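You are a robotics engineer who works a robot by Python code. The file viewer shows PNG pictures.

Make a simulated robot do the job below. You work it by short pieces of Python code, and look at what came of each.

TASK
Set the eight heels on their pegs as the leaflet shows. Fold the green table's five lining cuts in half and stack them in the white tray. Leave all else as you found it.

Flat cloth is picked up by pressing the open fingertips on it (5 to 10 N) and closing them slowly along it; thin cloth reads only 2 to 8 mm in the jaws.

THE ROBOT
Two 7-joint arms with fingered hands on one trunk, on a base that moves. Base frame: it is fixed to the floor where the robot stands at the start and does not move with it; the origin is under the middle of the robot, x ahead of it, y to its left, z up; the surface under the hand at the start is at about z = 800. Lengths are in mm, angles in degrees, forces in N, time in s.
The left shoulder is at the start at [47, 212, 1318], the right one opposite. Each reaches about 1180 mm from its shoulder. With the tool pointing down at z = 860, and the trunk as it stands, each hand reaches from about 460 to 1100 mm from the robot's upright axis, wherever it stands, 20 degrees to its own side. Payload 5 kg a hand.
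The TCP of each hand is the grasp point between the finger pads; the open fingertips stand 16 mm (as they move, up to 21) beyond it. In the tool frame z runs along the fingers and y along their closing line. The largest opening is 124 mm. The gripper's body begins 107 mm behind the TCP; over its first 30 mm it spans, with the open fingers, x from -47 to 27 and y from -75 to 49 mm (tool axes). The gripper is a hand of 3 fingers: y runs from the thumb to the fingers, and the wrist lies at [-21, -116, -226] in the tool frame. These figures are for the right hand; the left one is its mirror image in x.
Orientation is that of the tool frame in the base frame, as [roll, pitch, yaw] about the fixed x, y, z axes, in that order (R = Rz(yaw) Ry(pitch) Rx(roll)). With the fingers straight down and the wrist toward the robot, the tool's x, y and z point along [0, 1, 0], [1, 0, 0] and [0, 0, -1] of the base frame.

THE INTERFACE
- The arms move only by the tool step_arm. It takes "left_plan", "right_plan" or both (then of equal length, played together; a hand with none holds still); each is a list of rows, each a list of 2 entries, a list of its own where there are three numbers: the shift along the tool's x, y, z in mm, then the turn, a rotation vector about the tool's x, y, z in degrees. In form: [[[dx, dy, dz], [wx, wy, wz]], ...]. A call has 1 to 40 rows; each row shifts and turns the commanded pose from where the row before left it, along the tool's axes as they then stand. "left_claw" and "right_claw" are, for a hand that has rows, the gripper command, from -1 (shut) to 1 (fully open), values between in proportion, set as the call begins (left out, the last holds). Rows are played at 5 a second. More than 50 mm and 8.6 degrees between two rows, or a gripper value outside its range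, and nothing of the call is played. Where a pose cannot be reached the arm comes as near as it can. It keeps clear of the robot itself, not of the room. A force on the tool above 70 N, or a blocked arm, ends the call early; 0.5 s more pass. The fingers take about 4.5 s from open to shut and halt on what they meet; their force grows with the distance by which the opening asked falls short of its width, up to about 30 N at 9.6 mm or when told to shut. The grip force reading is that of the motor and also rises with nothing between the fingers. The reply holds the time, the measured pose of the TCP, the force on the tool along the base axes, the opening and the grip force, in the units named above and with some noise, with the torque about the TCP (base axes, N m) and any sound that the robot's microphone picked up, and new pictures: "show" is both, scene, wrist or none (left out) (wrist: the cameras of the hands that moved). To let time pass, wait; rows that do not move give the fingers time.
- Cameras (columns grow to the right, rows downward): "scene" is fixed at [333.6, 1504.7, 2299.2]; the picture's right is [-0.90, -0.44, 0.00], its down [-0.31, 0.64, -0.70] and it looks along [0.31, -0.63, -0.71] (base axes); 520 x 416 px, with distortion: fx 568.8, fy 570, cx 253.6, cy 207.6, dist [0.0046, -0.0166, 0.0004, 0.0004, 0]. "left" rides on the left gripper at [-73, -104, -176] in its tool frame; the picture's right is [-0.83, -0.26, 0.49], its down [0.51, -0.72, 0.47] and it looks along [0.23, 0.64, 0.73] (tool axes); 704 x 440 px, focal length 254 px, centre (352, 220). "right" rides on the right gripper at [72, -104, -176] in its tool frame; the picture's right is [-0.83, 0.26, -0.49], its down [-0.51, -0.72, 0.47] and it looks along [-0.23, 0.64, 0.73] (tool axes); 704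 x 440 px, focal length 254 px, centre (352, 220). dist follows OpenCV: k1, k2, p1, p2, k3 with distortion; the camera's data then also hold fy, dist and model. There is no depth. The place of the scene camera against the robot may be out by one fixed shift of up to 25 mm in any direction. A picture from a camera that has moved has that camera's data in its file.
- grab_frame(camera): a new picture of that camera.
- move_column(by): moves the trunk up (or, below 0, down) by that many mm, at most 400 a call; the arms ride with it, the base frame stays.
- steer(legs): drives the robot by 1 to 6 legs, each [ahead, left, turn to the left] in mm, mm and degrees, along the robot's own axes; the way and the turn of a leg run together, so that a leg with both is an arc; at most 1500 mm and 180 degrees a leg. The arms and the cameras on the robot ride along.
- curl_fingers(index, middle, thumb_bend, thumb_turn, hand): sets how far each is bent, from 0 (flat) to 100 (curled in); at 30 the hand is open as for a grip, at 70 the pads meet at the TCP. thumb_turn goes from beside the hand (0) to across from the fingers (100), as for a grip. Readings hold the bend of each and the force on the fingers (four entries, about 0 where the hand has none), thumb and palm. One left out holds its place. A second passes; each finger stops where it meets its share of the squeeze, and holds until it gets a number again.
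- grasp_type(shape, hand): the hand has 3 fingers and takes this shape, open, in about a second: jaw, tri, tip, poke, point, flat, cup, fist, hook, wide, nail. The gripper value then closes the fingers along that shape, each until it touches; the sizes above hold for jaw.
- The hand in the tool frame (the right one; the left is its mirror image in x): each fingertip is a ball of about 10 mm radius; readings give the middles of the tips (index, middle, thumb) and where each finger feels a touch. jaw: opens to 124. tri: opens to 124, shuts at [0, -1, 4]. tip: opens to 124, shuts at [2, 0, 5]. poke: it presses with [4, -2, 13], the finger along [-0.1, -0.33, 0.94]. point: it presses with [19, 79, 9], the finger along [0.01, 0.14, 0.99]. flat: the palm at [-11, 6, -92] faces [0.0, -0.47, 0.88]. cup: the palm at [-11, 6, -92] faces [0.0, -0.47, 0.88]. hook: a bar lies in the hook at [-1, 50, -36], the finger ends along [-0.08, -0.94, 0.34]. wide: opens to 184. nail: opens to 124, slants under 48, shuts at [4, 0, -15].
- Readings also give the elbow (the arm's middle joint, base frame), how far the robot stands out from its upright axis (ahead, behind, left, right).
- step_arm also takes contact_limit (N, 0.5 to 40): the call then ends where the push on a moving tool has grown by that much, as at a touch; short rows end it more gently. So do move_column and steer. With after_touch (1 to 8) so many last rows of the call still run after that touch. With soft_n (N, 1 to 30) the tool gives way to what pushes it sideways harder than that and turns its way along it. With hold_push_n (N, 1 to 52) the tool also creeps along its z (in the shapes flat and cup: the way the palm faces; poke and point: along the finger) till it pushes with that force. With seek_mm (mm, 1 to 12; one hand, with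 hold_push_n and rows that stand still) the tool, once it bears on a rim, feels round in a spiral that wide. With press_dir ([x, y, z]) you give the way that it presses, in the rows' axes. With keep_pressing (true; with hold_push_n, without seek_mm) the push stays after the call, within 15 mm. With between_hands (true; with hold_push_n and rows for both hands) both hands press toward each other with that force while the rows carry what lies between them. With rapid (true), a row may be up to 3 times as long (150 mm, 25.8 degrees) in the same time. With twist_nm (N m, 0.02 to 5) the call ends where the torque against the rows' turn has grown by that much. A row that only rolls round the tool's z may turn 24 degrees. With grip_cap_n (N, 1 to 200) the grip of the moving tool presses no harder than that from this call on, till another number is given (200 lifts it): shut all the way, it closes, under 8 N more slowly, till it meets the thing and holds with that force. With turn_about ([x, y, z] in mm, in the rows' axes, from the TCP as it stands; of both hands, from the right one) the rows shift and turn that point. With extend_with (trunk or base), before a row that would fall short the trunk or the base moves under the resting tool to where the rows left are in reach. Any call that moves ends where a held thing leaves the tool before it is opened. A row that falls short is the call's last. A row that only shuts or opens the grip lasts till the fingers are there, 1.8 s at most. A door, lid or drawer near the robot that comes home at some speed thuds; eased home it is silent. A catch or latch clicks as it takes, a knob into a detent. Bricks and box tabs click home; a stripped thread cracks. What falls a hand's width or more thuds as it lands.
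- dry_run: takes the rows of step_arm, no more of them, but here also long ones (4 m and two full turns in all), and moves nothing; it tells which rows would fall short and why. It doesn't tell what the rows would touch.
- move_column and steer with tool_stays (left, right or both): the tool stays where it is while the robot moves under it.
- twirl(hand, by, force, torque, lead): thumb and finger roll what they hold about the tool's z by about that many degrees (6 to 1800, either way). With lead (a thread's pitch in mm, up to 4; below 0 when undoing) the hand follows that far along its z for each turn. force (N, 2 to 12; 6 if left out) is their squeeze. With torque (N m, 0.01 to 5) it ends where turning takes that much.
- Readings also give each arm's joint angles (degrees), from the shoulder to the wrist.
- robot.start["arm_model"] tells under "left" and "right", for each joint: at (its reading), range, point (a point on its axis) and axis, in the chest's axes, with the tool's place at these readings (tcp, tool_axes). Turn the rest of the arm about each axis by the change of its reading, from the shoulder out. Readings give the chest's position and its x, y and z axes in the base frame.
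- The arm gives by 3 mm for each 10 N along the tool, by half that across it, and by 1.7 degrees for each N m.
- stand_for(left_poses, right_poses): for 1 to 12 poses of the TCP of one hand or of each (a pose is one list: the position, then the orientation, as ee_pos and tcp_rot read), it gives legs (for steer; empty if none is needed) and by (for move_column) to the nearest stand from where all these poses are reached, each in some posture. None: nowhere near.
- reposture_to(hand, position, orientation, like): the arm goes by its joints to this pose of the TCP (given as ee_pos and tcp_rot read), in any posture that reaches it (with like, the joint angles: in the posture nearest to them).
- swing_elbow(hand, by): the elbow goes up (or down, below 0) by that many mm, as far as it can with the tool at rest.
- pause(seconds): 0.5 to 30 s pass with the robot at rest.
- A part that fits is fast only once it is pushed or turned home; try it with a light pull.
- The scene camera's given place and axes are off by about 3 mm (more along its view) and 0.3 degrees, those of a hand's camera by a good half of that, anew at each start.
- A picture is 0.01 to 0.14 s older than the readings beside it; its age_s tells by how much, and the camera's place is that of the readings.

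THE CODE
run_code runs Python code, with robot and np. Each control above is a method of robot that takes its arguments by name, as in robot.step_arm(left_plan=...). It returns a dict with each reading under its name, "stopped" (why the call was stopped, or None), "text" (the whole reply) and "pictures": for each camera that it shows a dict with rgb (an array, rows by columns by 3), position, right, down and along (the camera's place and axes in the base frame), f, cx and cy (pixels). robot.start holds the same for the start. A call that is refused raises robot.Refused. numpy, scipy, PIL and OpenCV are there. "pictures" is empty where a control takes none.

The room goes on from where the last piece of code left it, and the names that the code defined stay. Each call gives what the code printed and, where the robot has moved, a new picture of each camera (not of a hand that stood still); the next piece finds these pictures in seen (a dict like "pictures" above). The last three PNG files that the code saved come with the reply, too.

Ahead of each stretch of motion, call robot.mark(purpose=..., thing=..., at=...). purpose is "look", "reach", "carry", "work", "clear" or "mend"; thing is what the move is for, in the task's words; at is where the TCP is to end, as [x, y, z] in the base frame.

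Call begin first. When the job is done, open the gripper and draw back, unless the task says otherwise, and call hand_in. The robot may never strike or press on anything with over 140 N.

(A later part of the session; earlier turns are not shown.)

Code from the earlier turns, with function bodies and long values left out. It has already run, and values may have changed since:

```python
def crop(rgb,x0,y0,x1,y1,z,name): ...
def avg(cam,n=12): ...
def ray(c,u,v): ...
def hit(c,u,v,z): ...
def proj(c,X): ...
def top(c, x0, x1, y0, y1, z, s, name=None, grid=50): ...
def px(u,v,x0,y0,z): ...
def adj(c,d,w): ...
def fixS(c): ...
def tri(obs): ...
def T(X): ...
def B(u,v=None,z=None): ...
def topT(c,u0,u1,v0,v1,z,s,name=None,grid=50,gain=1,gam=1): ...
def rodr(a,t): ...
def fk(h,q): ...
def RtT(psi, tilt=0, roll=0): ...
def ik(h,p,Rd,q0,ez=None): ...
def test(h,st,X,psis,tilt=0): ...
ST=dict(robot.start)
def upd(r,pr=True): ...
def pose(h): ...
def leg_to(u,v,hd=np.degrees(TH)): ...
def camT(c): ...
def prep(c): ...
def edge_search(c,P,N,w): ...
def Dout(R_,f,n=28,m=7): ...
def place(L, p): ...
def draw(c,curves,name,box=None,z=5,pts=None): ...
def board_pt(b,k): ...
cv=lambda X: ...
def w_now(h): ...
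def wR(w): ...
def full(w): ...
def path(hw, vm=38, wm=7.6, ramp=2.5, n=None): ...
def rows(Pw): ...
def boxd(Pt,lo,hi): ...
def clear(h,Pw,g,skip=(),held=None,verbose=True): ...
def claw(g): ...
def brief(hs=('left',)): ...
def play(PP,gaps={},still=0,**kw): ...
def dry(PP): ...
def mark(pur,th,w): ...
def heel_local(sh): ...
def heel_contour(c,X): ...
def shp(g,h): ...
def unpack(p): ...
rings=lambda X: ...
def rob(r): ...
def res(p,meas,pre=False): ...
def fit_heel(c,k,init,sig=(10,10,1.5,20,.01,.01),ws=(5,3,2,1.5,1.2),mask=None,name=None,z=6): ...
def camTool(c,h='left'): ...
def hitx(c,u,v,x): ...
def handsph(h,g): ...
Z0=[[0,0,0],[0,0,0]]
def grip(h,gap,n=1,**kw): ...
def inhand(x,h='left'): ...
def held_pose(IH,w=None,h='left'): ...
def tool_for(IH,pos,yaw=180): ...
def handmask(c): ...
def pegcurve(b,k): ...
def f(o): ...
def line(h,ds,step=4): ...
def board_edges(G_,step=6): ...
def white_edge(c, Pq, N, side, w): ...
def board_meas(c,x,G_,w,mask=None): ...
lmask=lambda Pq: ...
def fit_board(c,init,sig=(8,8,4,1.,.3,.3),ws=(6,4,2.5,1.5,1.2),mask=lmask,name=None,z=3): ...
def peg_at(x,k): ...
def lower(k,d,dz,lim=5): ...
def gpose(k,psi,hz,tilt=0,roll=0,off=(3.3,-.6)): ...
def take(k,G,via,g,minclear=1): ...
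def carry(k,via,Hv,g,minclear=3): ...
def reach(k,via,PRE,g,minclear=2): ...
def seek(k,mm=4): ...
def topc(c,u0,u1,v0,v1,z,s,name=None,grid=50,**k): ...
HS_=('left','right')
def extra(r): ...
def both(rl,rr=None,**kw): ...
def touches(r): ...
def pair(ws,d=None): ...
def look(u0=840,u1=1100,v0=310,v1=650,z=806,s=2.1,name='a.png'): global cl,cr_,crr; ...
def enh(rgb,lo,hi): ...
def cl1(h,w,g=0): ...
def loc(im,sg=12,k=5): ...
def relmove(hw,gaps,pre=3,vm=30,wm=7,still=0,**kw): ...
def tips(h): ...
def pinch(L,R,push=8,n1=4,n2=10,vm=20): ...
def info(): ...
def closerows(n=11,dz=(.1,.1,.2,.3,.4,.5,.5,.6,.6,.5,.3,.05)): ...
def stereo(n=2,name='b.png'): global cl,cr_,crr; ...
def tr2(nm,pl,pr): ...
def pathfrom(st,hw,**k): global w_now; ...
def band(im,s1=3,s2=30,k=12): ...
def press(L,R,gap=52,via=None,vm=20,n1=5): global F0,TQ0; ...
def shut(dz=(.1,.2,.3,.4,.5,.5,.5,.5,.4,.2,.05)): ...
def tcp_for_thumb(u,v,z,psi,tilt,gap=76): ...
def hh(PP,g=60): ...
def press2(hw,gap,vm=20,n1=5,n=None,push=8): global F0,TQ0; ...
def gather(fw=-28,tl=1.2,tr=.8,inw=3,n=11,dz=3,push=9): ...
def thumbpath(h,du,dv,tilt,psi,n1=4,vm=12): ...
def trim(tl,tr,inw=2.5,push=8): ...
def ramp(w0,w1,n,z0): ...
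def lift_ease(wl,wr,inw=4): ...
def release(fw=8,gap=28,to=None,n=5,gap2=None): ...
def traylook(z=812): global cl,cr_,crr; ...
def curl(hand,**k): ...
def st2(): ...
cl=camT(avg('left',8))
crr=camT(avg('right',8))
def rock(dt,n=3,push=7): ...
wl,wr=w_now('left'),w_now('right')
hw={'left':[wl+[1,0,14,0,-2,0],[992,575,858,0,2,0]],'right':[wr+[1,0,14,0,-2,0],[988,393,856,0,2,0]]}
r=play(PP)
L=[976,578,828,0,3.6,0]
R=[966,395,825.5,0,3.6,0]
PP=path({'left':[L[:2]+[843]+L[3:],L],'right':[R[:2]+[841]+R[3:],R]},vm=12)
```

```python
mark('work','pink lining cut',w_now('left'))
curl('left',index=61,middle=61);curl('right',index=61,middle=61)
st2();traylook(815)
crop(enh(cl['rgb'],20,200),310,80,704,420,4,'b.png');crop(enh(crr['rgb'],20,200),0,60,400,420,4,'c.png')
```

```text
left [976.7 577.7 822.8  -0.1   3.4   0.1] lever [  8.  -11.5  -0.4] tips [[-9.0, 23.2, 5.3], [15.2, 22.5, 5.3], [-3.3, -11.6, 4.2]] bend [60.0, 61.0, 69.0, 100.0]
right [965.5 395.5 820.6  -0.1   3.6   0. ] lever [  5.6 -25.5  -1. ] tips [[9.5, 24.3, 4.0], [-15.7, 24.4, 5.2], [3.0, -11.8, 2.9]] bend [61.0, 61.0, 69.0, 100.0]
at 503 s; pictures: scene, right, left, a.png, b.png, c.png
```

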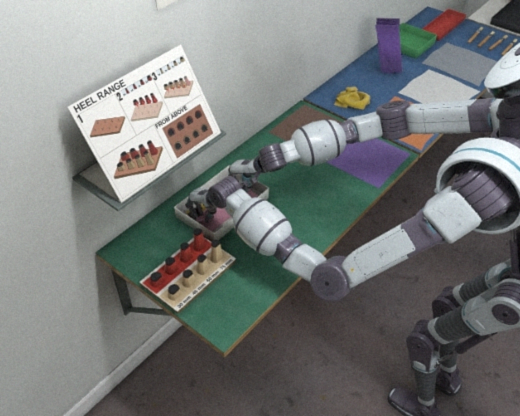

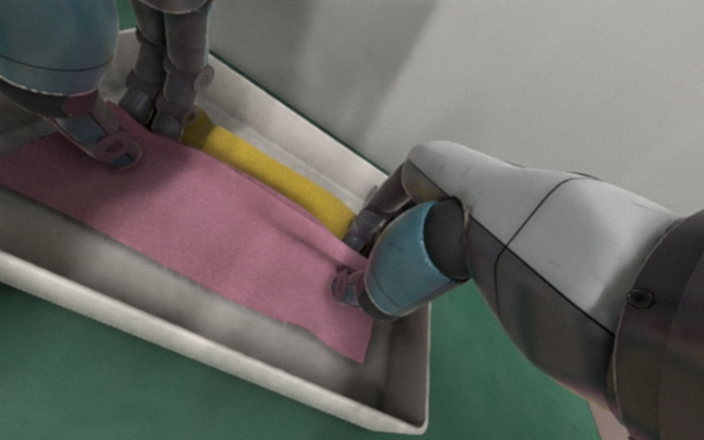

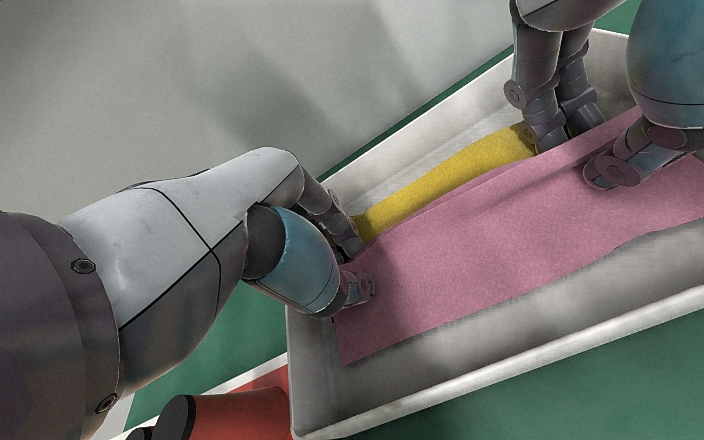

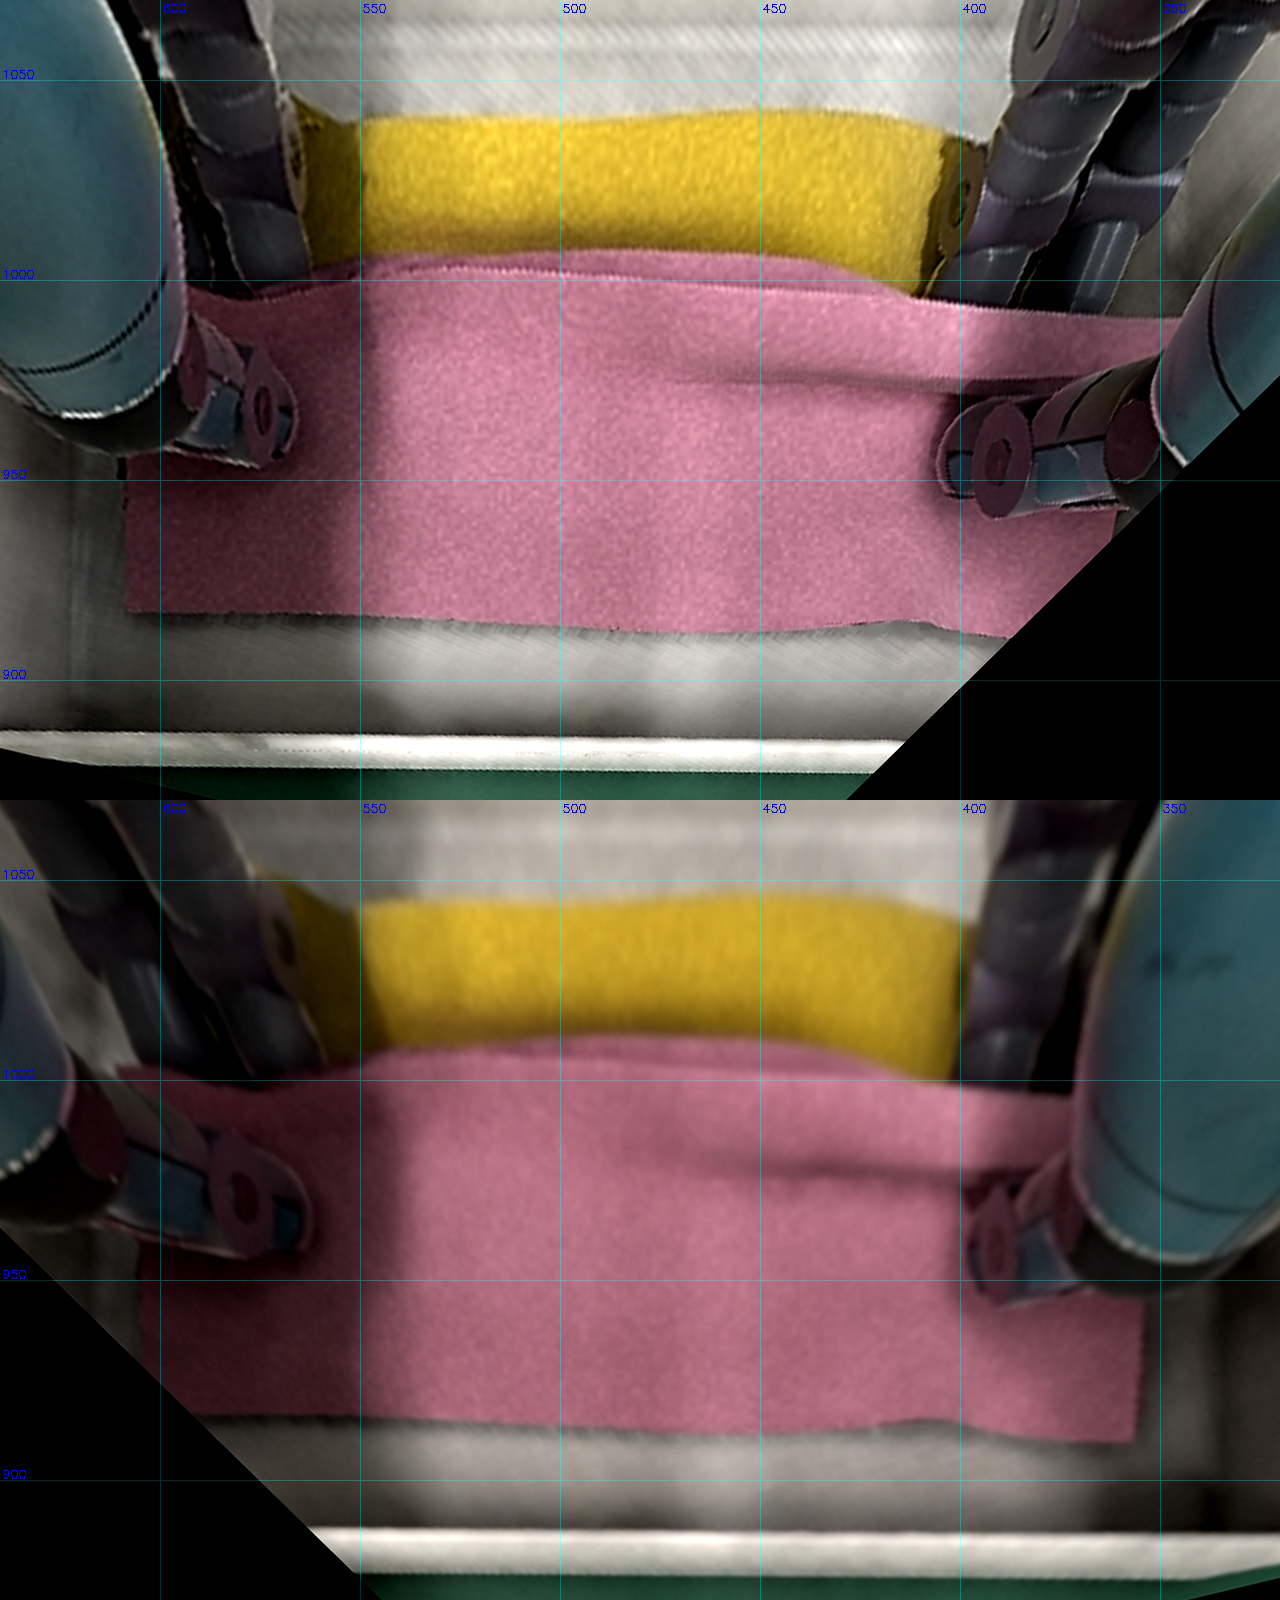

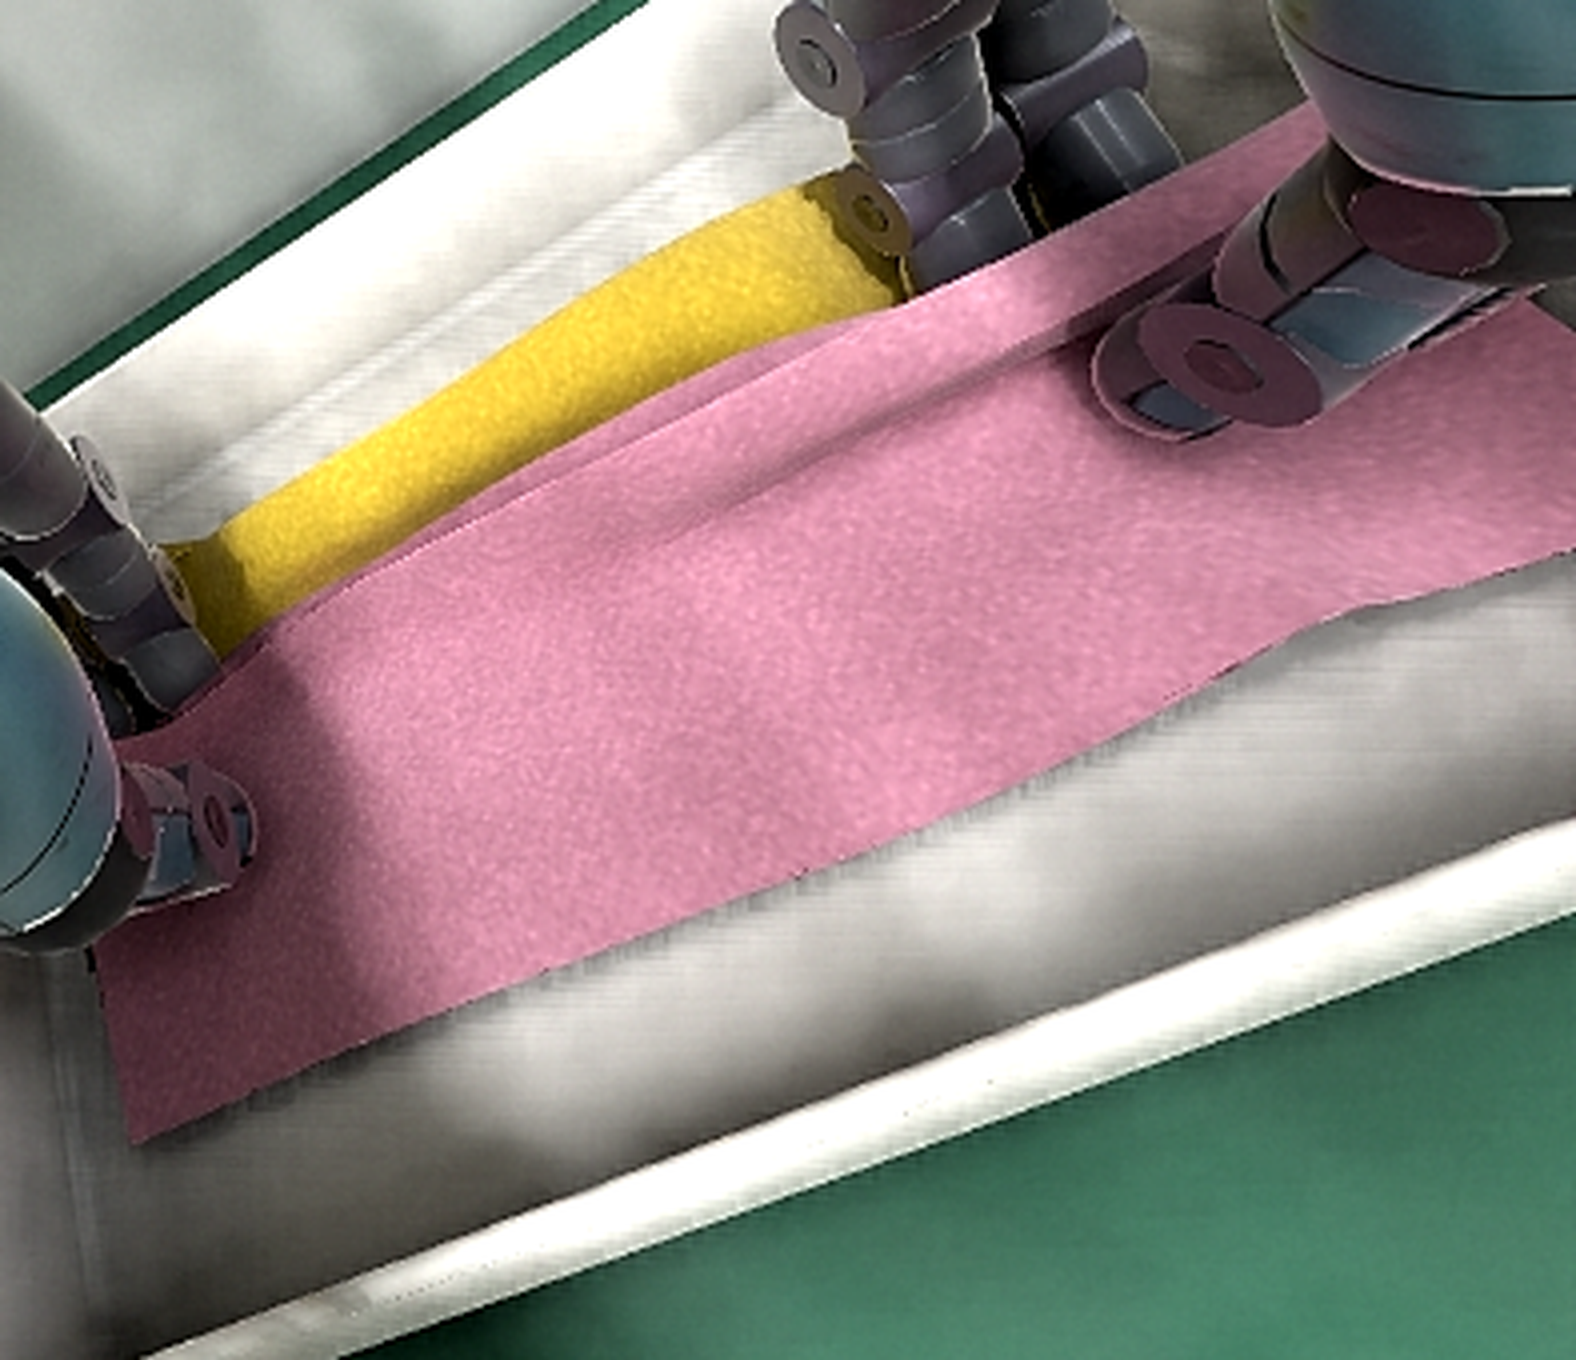

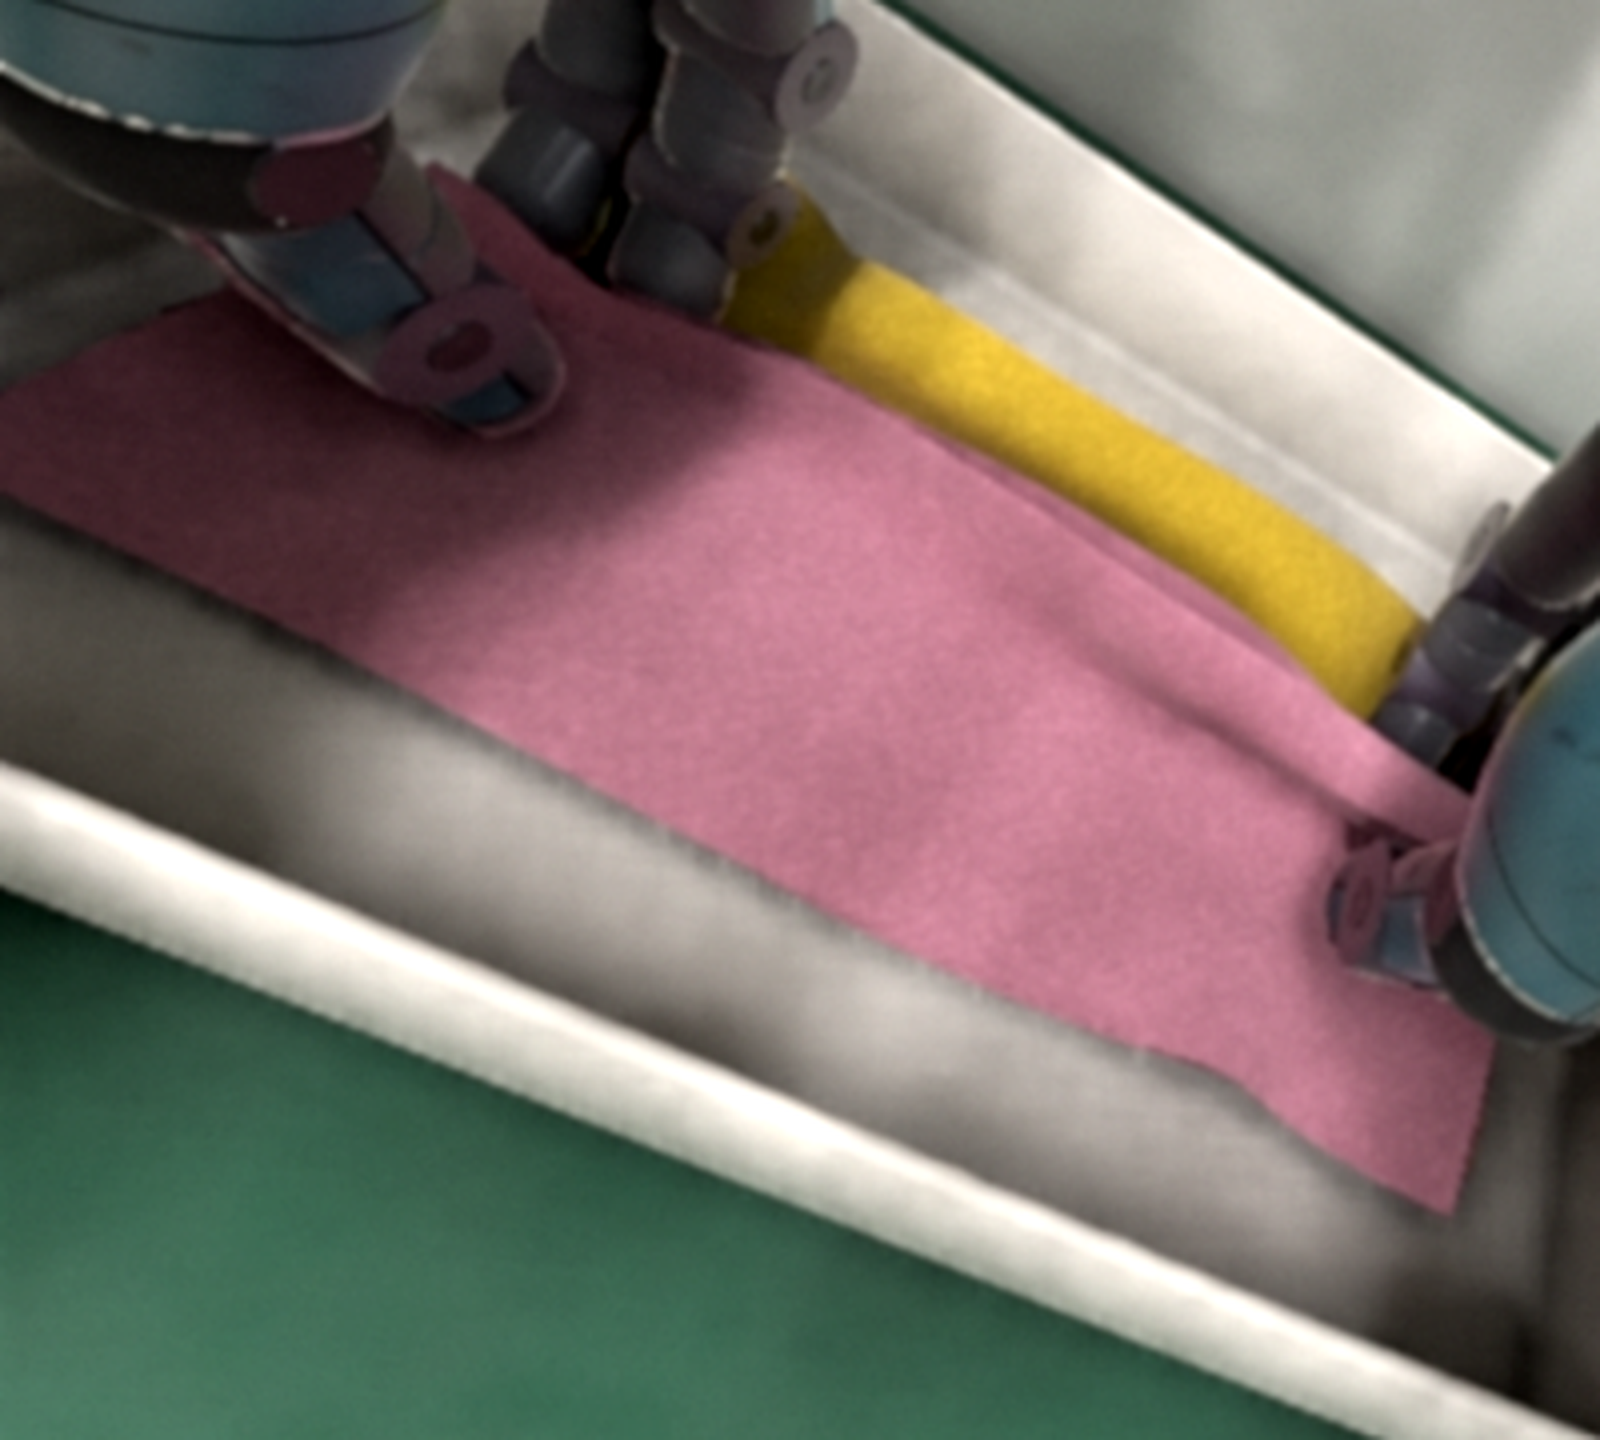

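```python
curl('left',index=66,middle=66);curl('right',index=66,middle=66)
st2();traylook(815)
crop(enh(cl['rgb'],20,200),310,80,704,420,4,'b.png');crop(enh(crr['rgb'],20,200),0,60,400,420,4,'c.png')
```

```text
left [976.8 577.6 823.   -0.1   3.4   0.1] lever [ 7.9 -8.6 -2.2] tips [[-8.6, 16.0, 5.4], [15.9, 16.1, 4.6], [-3.3, -11.6, 4.2]] bend [65.0, 66.0, 69.0, 100.0]
right [966.1 395.3 821.   -0.1   3.6   0. ] lever [  5.4 -11.2  -1. ] tips [[9.3, 17.2, 4.9], [-16.1, 17.2, 5.2], [3.0, -11.8, 2.9]] bend [65.0, 65.0, 68.0, 100.0]
at 505 s; pictures: scene, right, left, a.png, b.png, c.png
```

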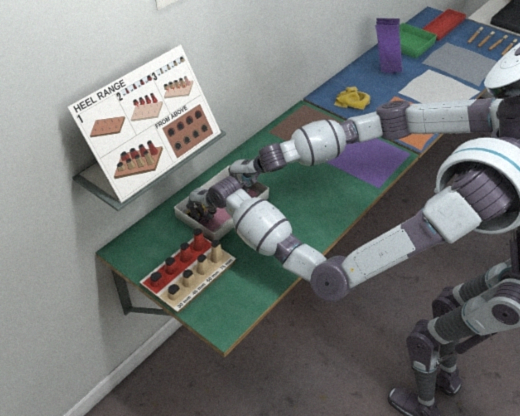

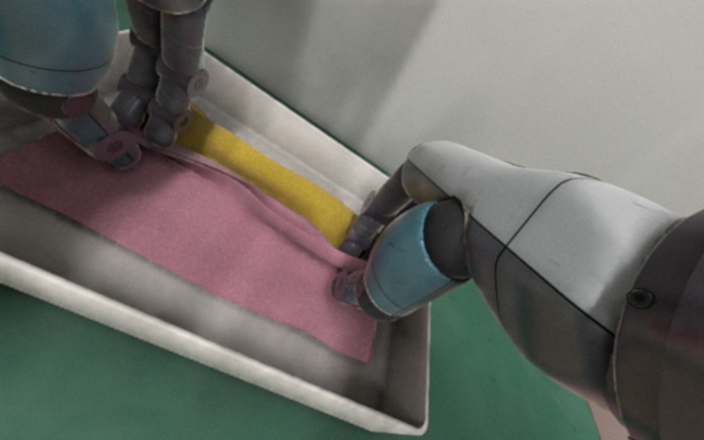

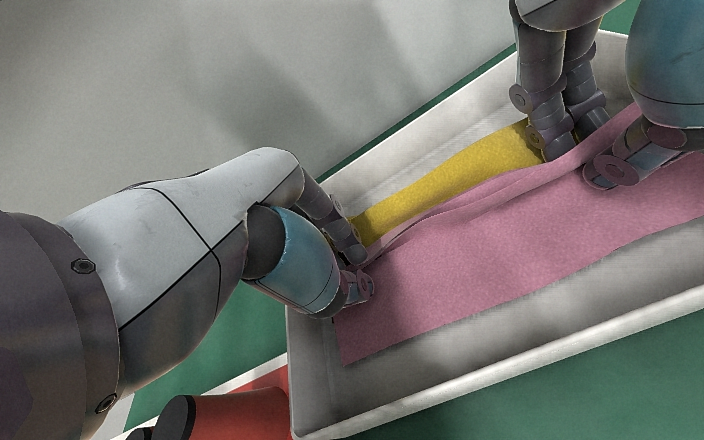

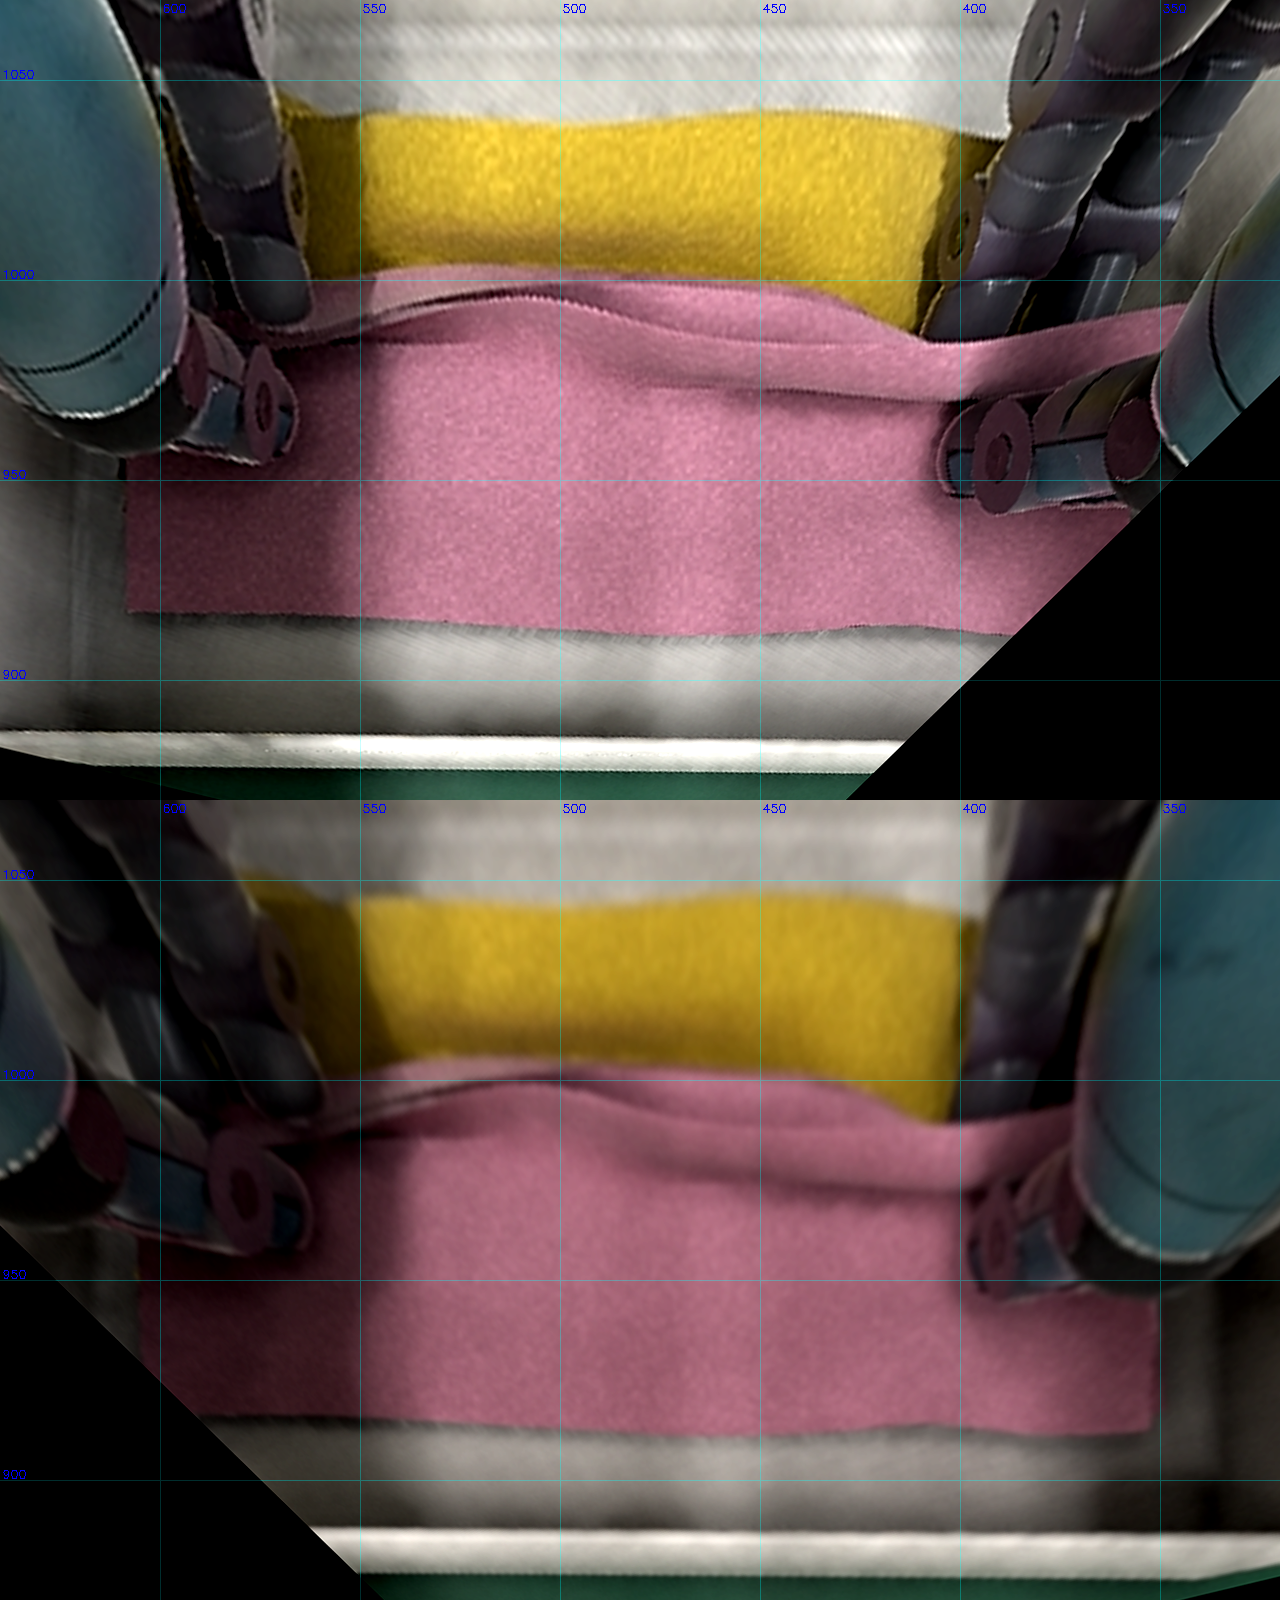

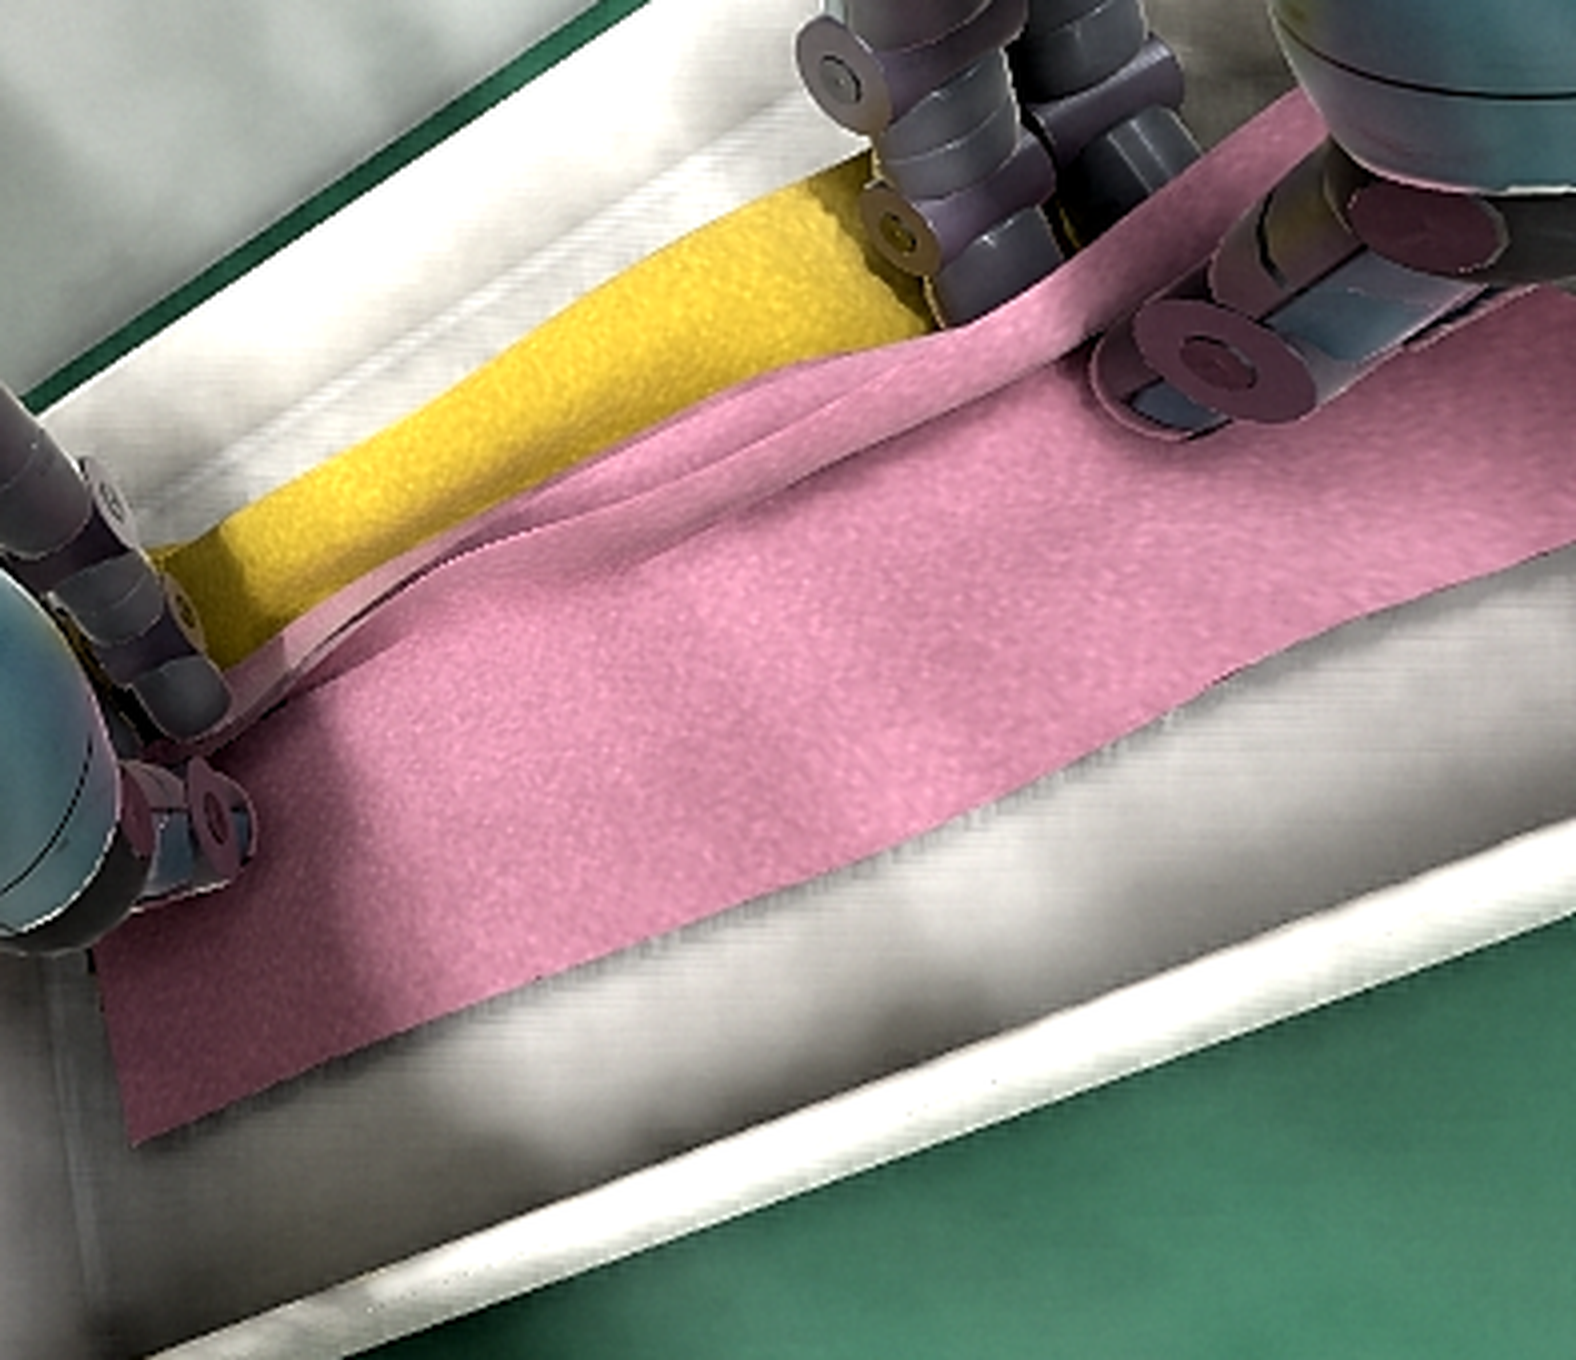

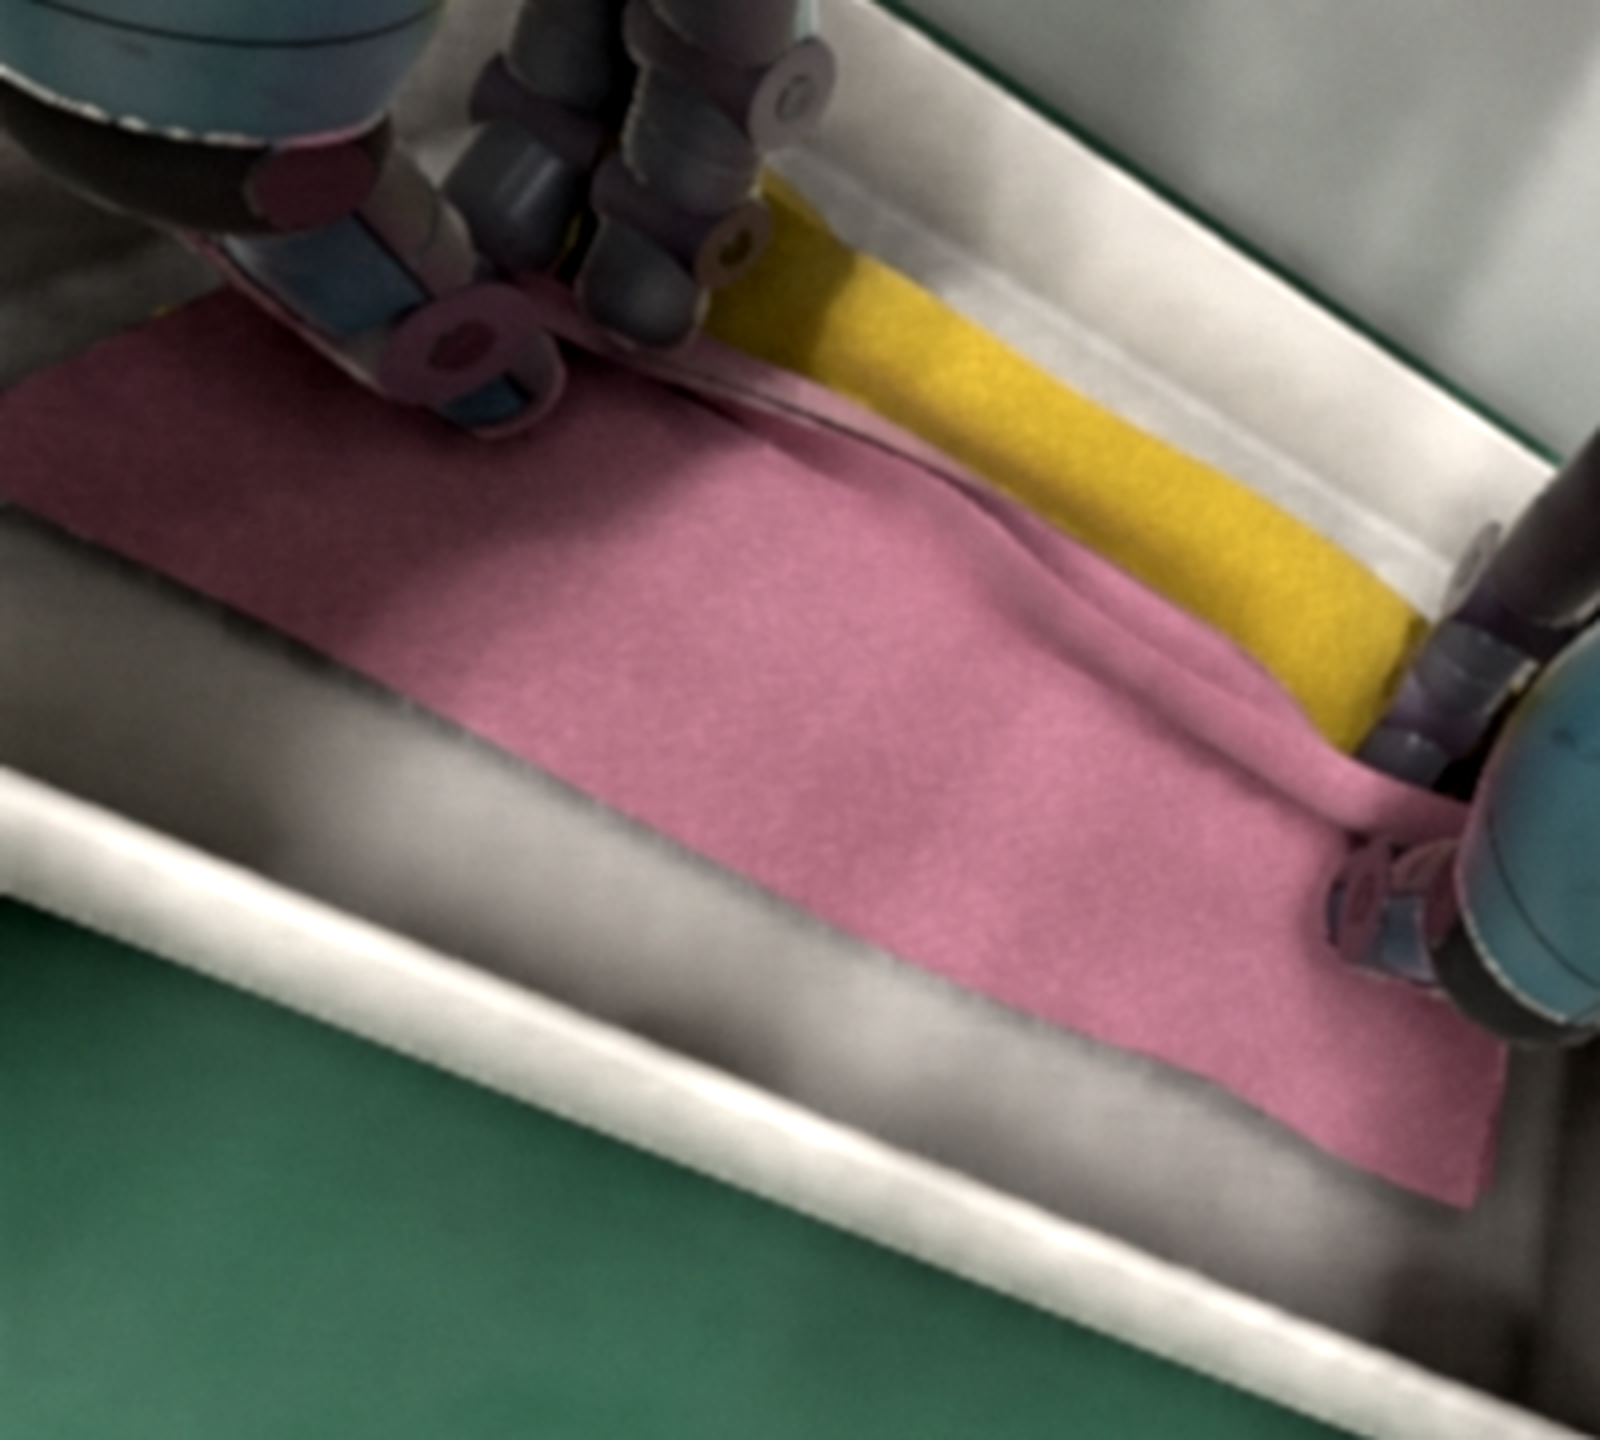

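```python
r=both([Z0]*3,left_claw=-1,right_claw=-1,grip_cap_n=22);info()
wl,wr=w_now('left'),w_now('right')
mark('carry','pink lining cut',wl+[0,0,20,0,0,0])
PP=path({'left':[wl+[-2,-1,24,0,-2,0]],'right':[wr+[-2,1,24,0,-2,0]]},vm=7)
play(PP,still=1);traylook(815)
crop(enh(cl['rgb'],20,200),310,80,704,420,4,'b.png');crop(enh(crr['rgb'],20,200),0,60,400,420,4,'c.png')
```

```text
t 507.4 left [978.3 577.2 824.   -0.    4.    0. ] F [3.  0.9 7.4] gap 0.0 grip 21.7 ff [0.1, 0.0, 0.0, 0.0, 0.0, 0.0] q [ 49.  27. -12.  76.  27. -62.   4.] el [411. 611. 970.]
t 507.4 right [965.8 396.1 821.5  -0.    3.8   0.2] F [-0.1  1.   5.4] gap 0.0 grip 21.8 ff [0.0, 0.1, 0.0, 0.0, 0.1, 0.0] q [ 82.  -0. -83.  59.  26. -64.  71.] el [ 589.   15. 1113.]
left tips [[-10.9, 8.9, 5.6], [15.0, 3.7, 4.1], [-2.6, -11.2, 4.4]] torque [-0.25 -0.01 -0.11]
right tips [[9.0, 8.6, 6.7], [-14.6, 4.9, 4.6], [1.2, -10.8, 3.7]] torque [0.14 0.01 0.06]
t 509.8 left [975.6 576.5 840.8  -0.    1.6  -0.1] F [ 1.5 -0.5 -1.6] gap 0.0 grip 21.3 ff [0.0, 0.0, 0.1, 0.1, 0.1, 0.1] q [ 51.  27. -12.  77.  27. -67.   5.] el [419. 614. 978.]
t 509.8 right [964.6 396.9 841.5  -0.    1.8   0. ] F [ 0.1  1.2 -0.3] gap 0.0 grip 22.3 ff [0.0, 0.0, 0.0, 0.0, 0.0, 0.0] q [ 83.  -0. -82.  60.  28. -67.  69.] el [ 593.   14. 1122.]
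["left joints allow a turn about the tool's z of: [90.0, -40.0]", "right joints allow a turn about the tool's z of: [40.0, -90.0]"]
at 510 s; pictures: scene, right, left, a.png, b.png, c.png
```

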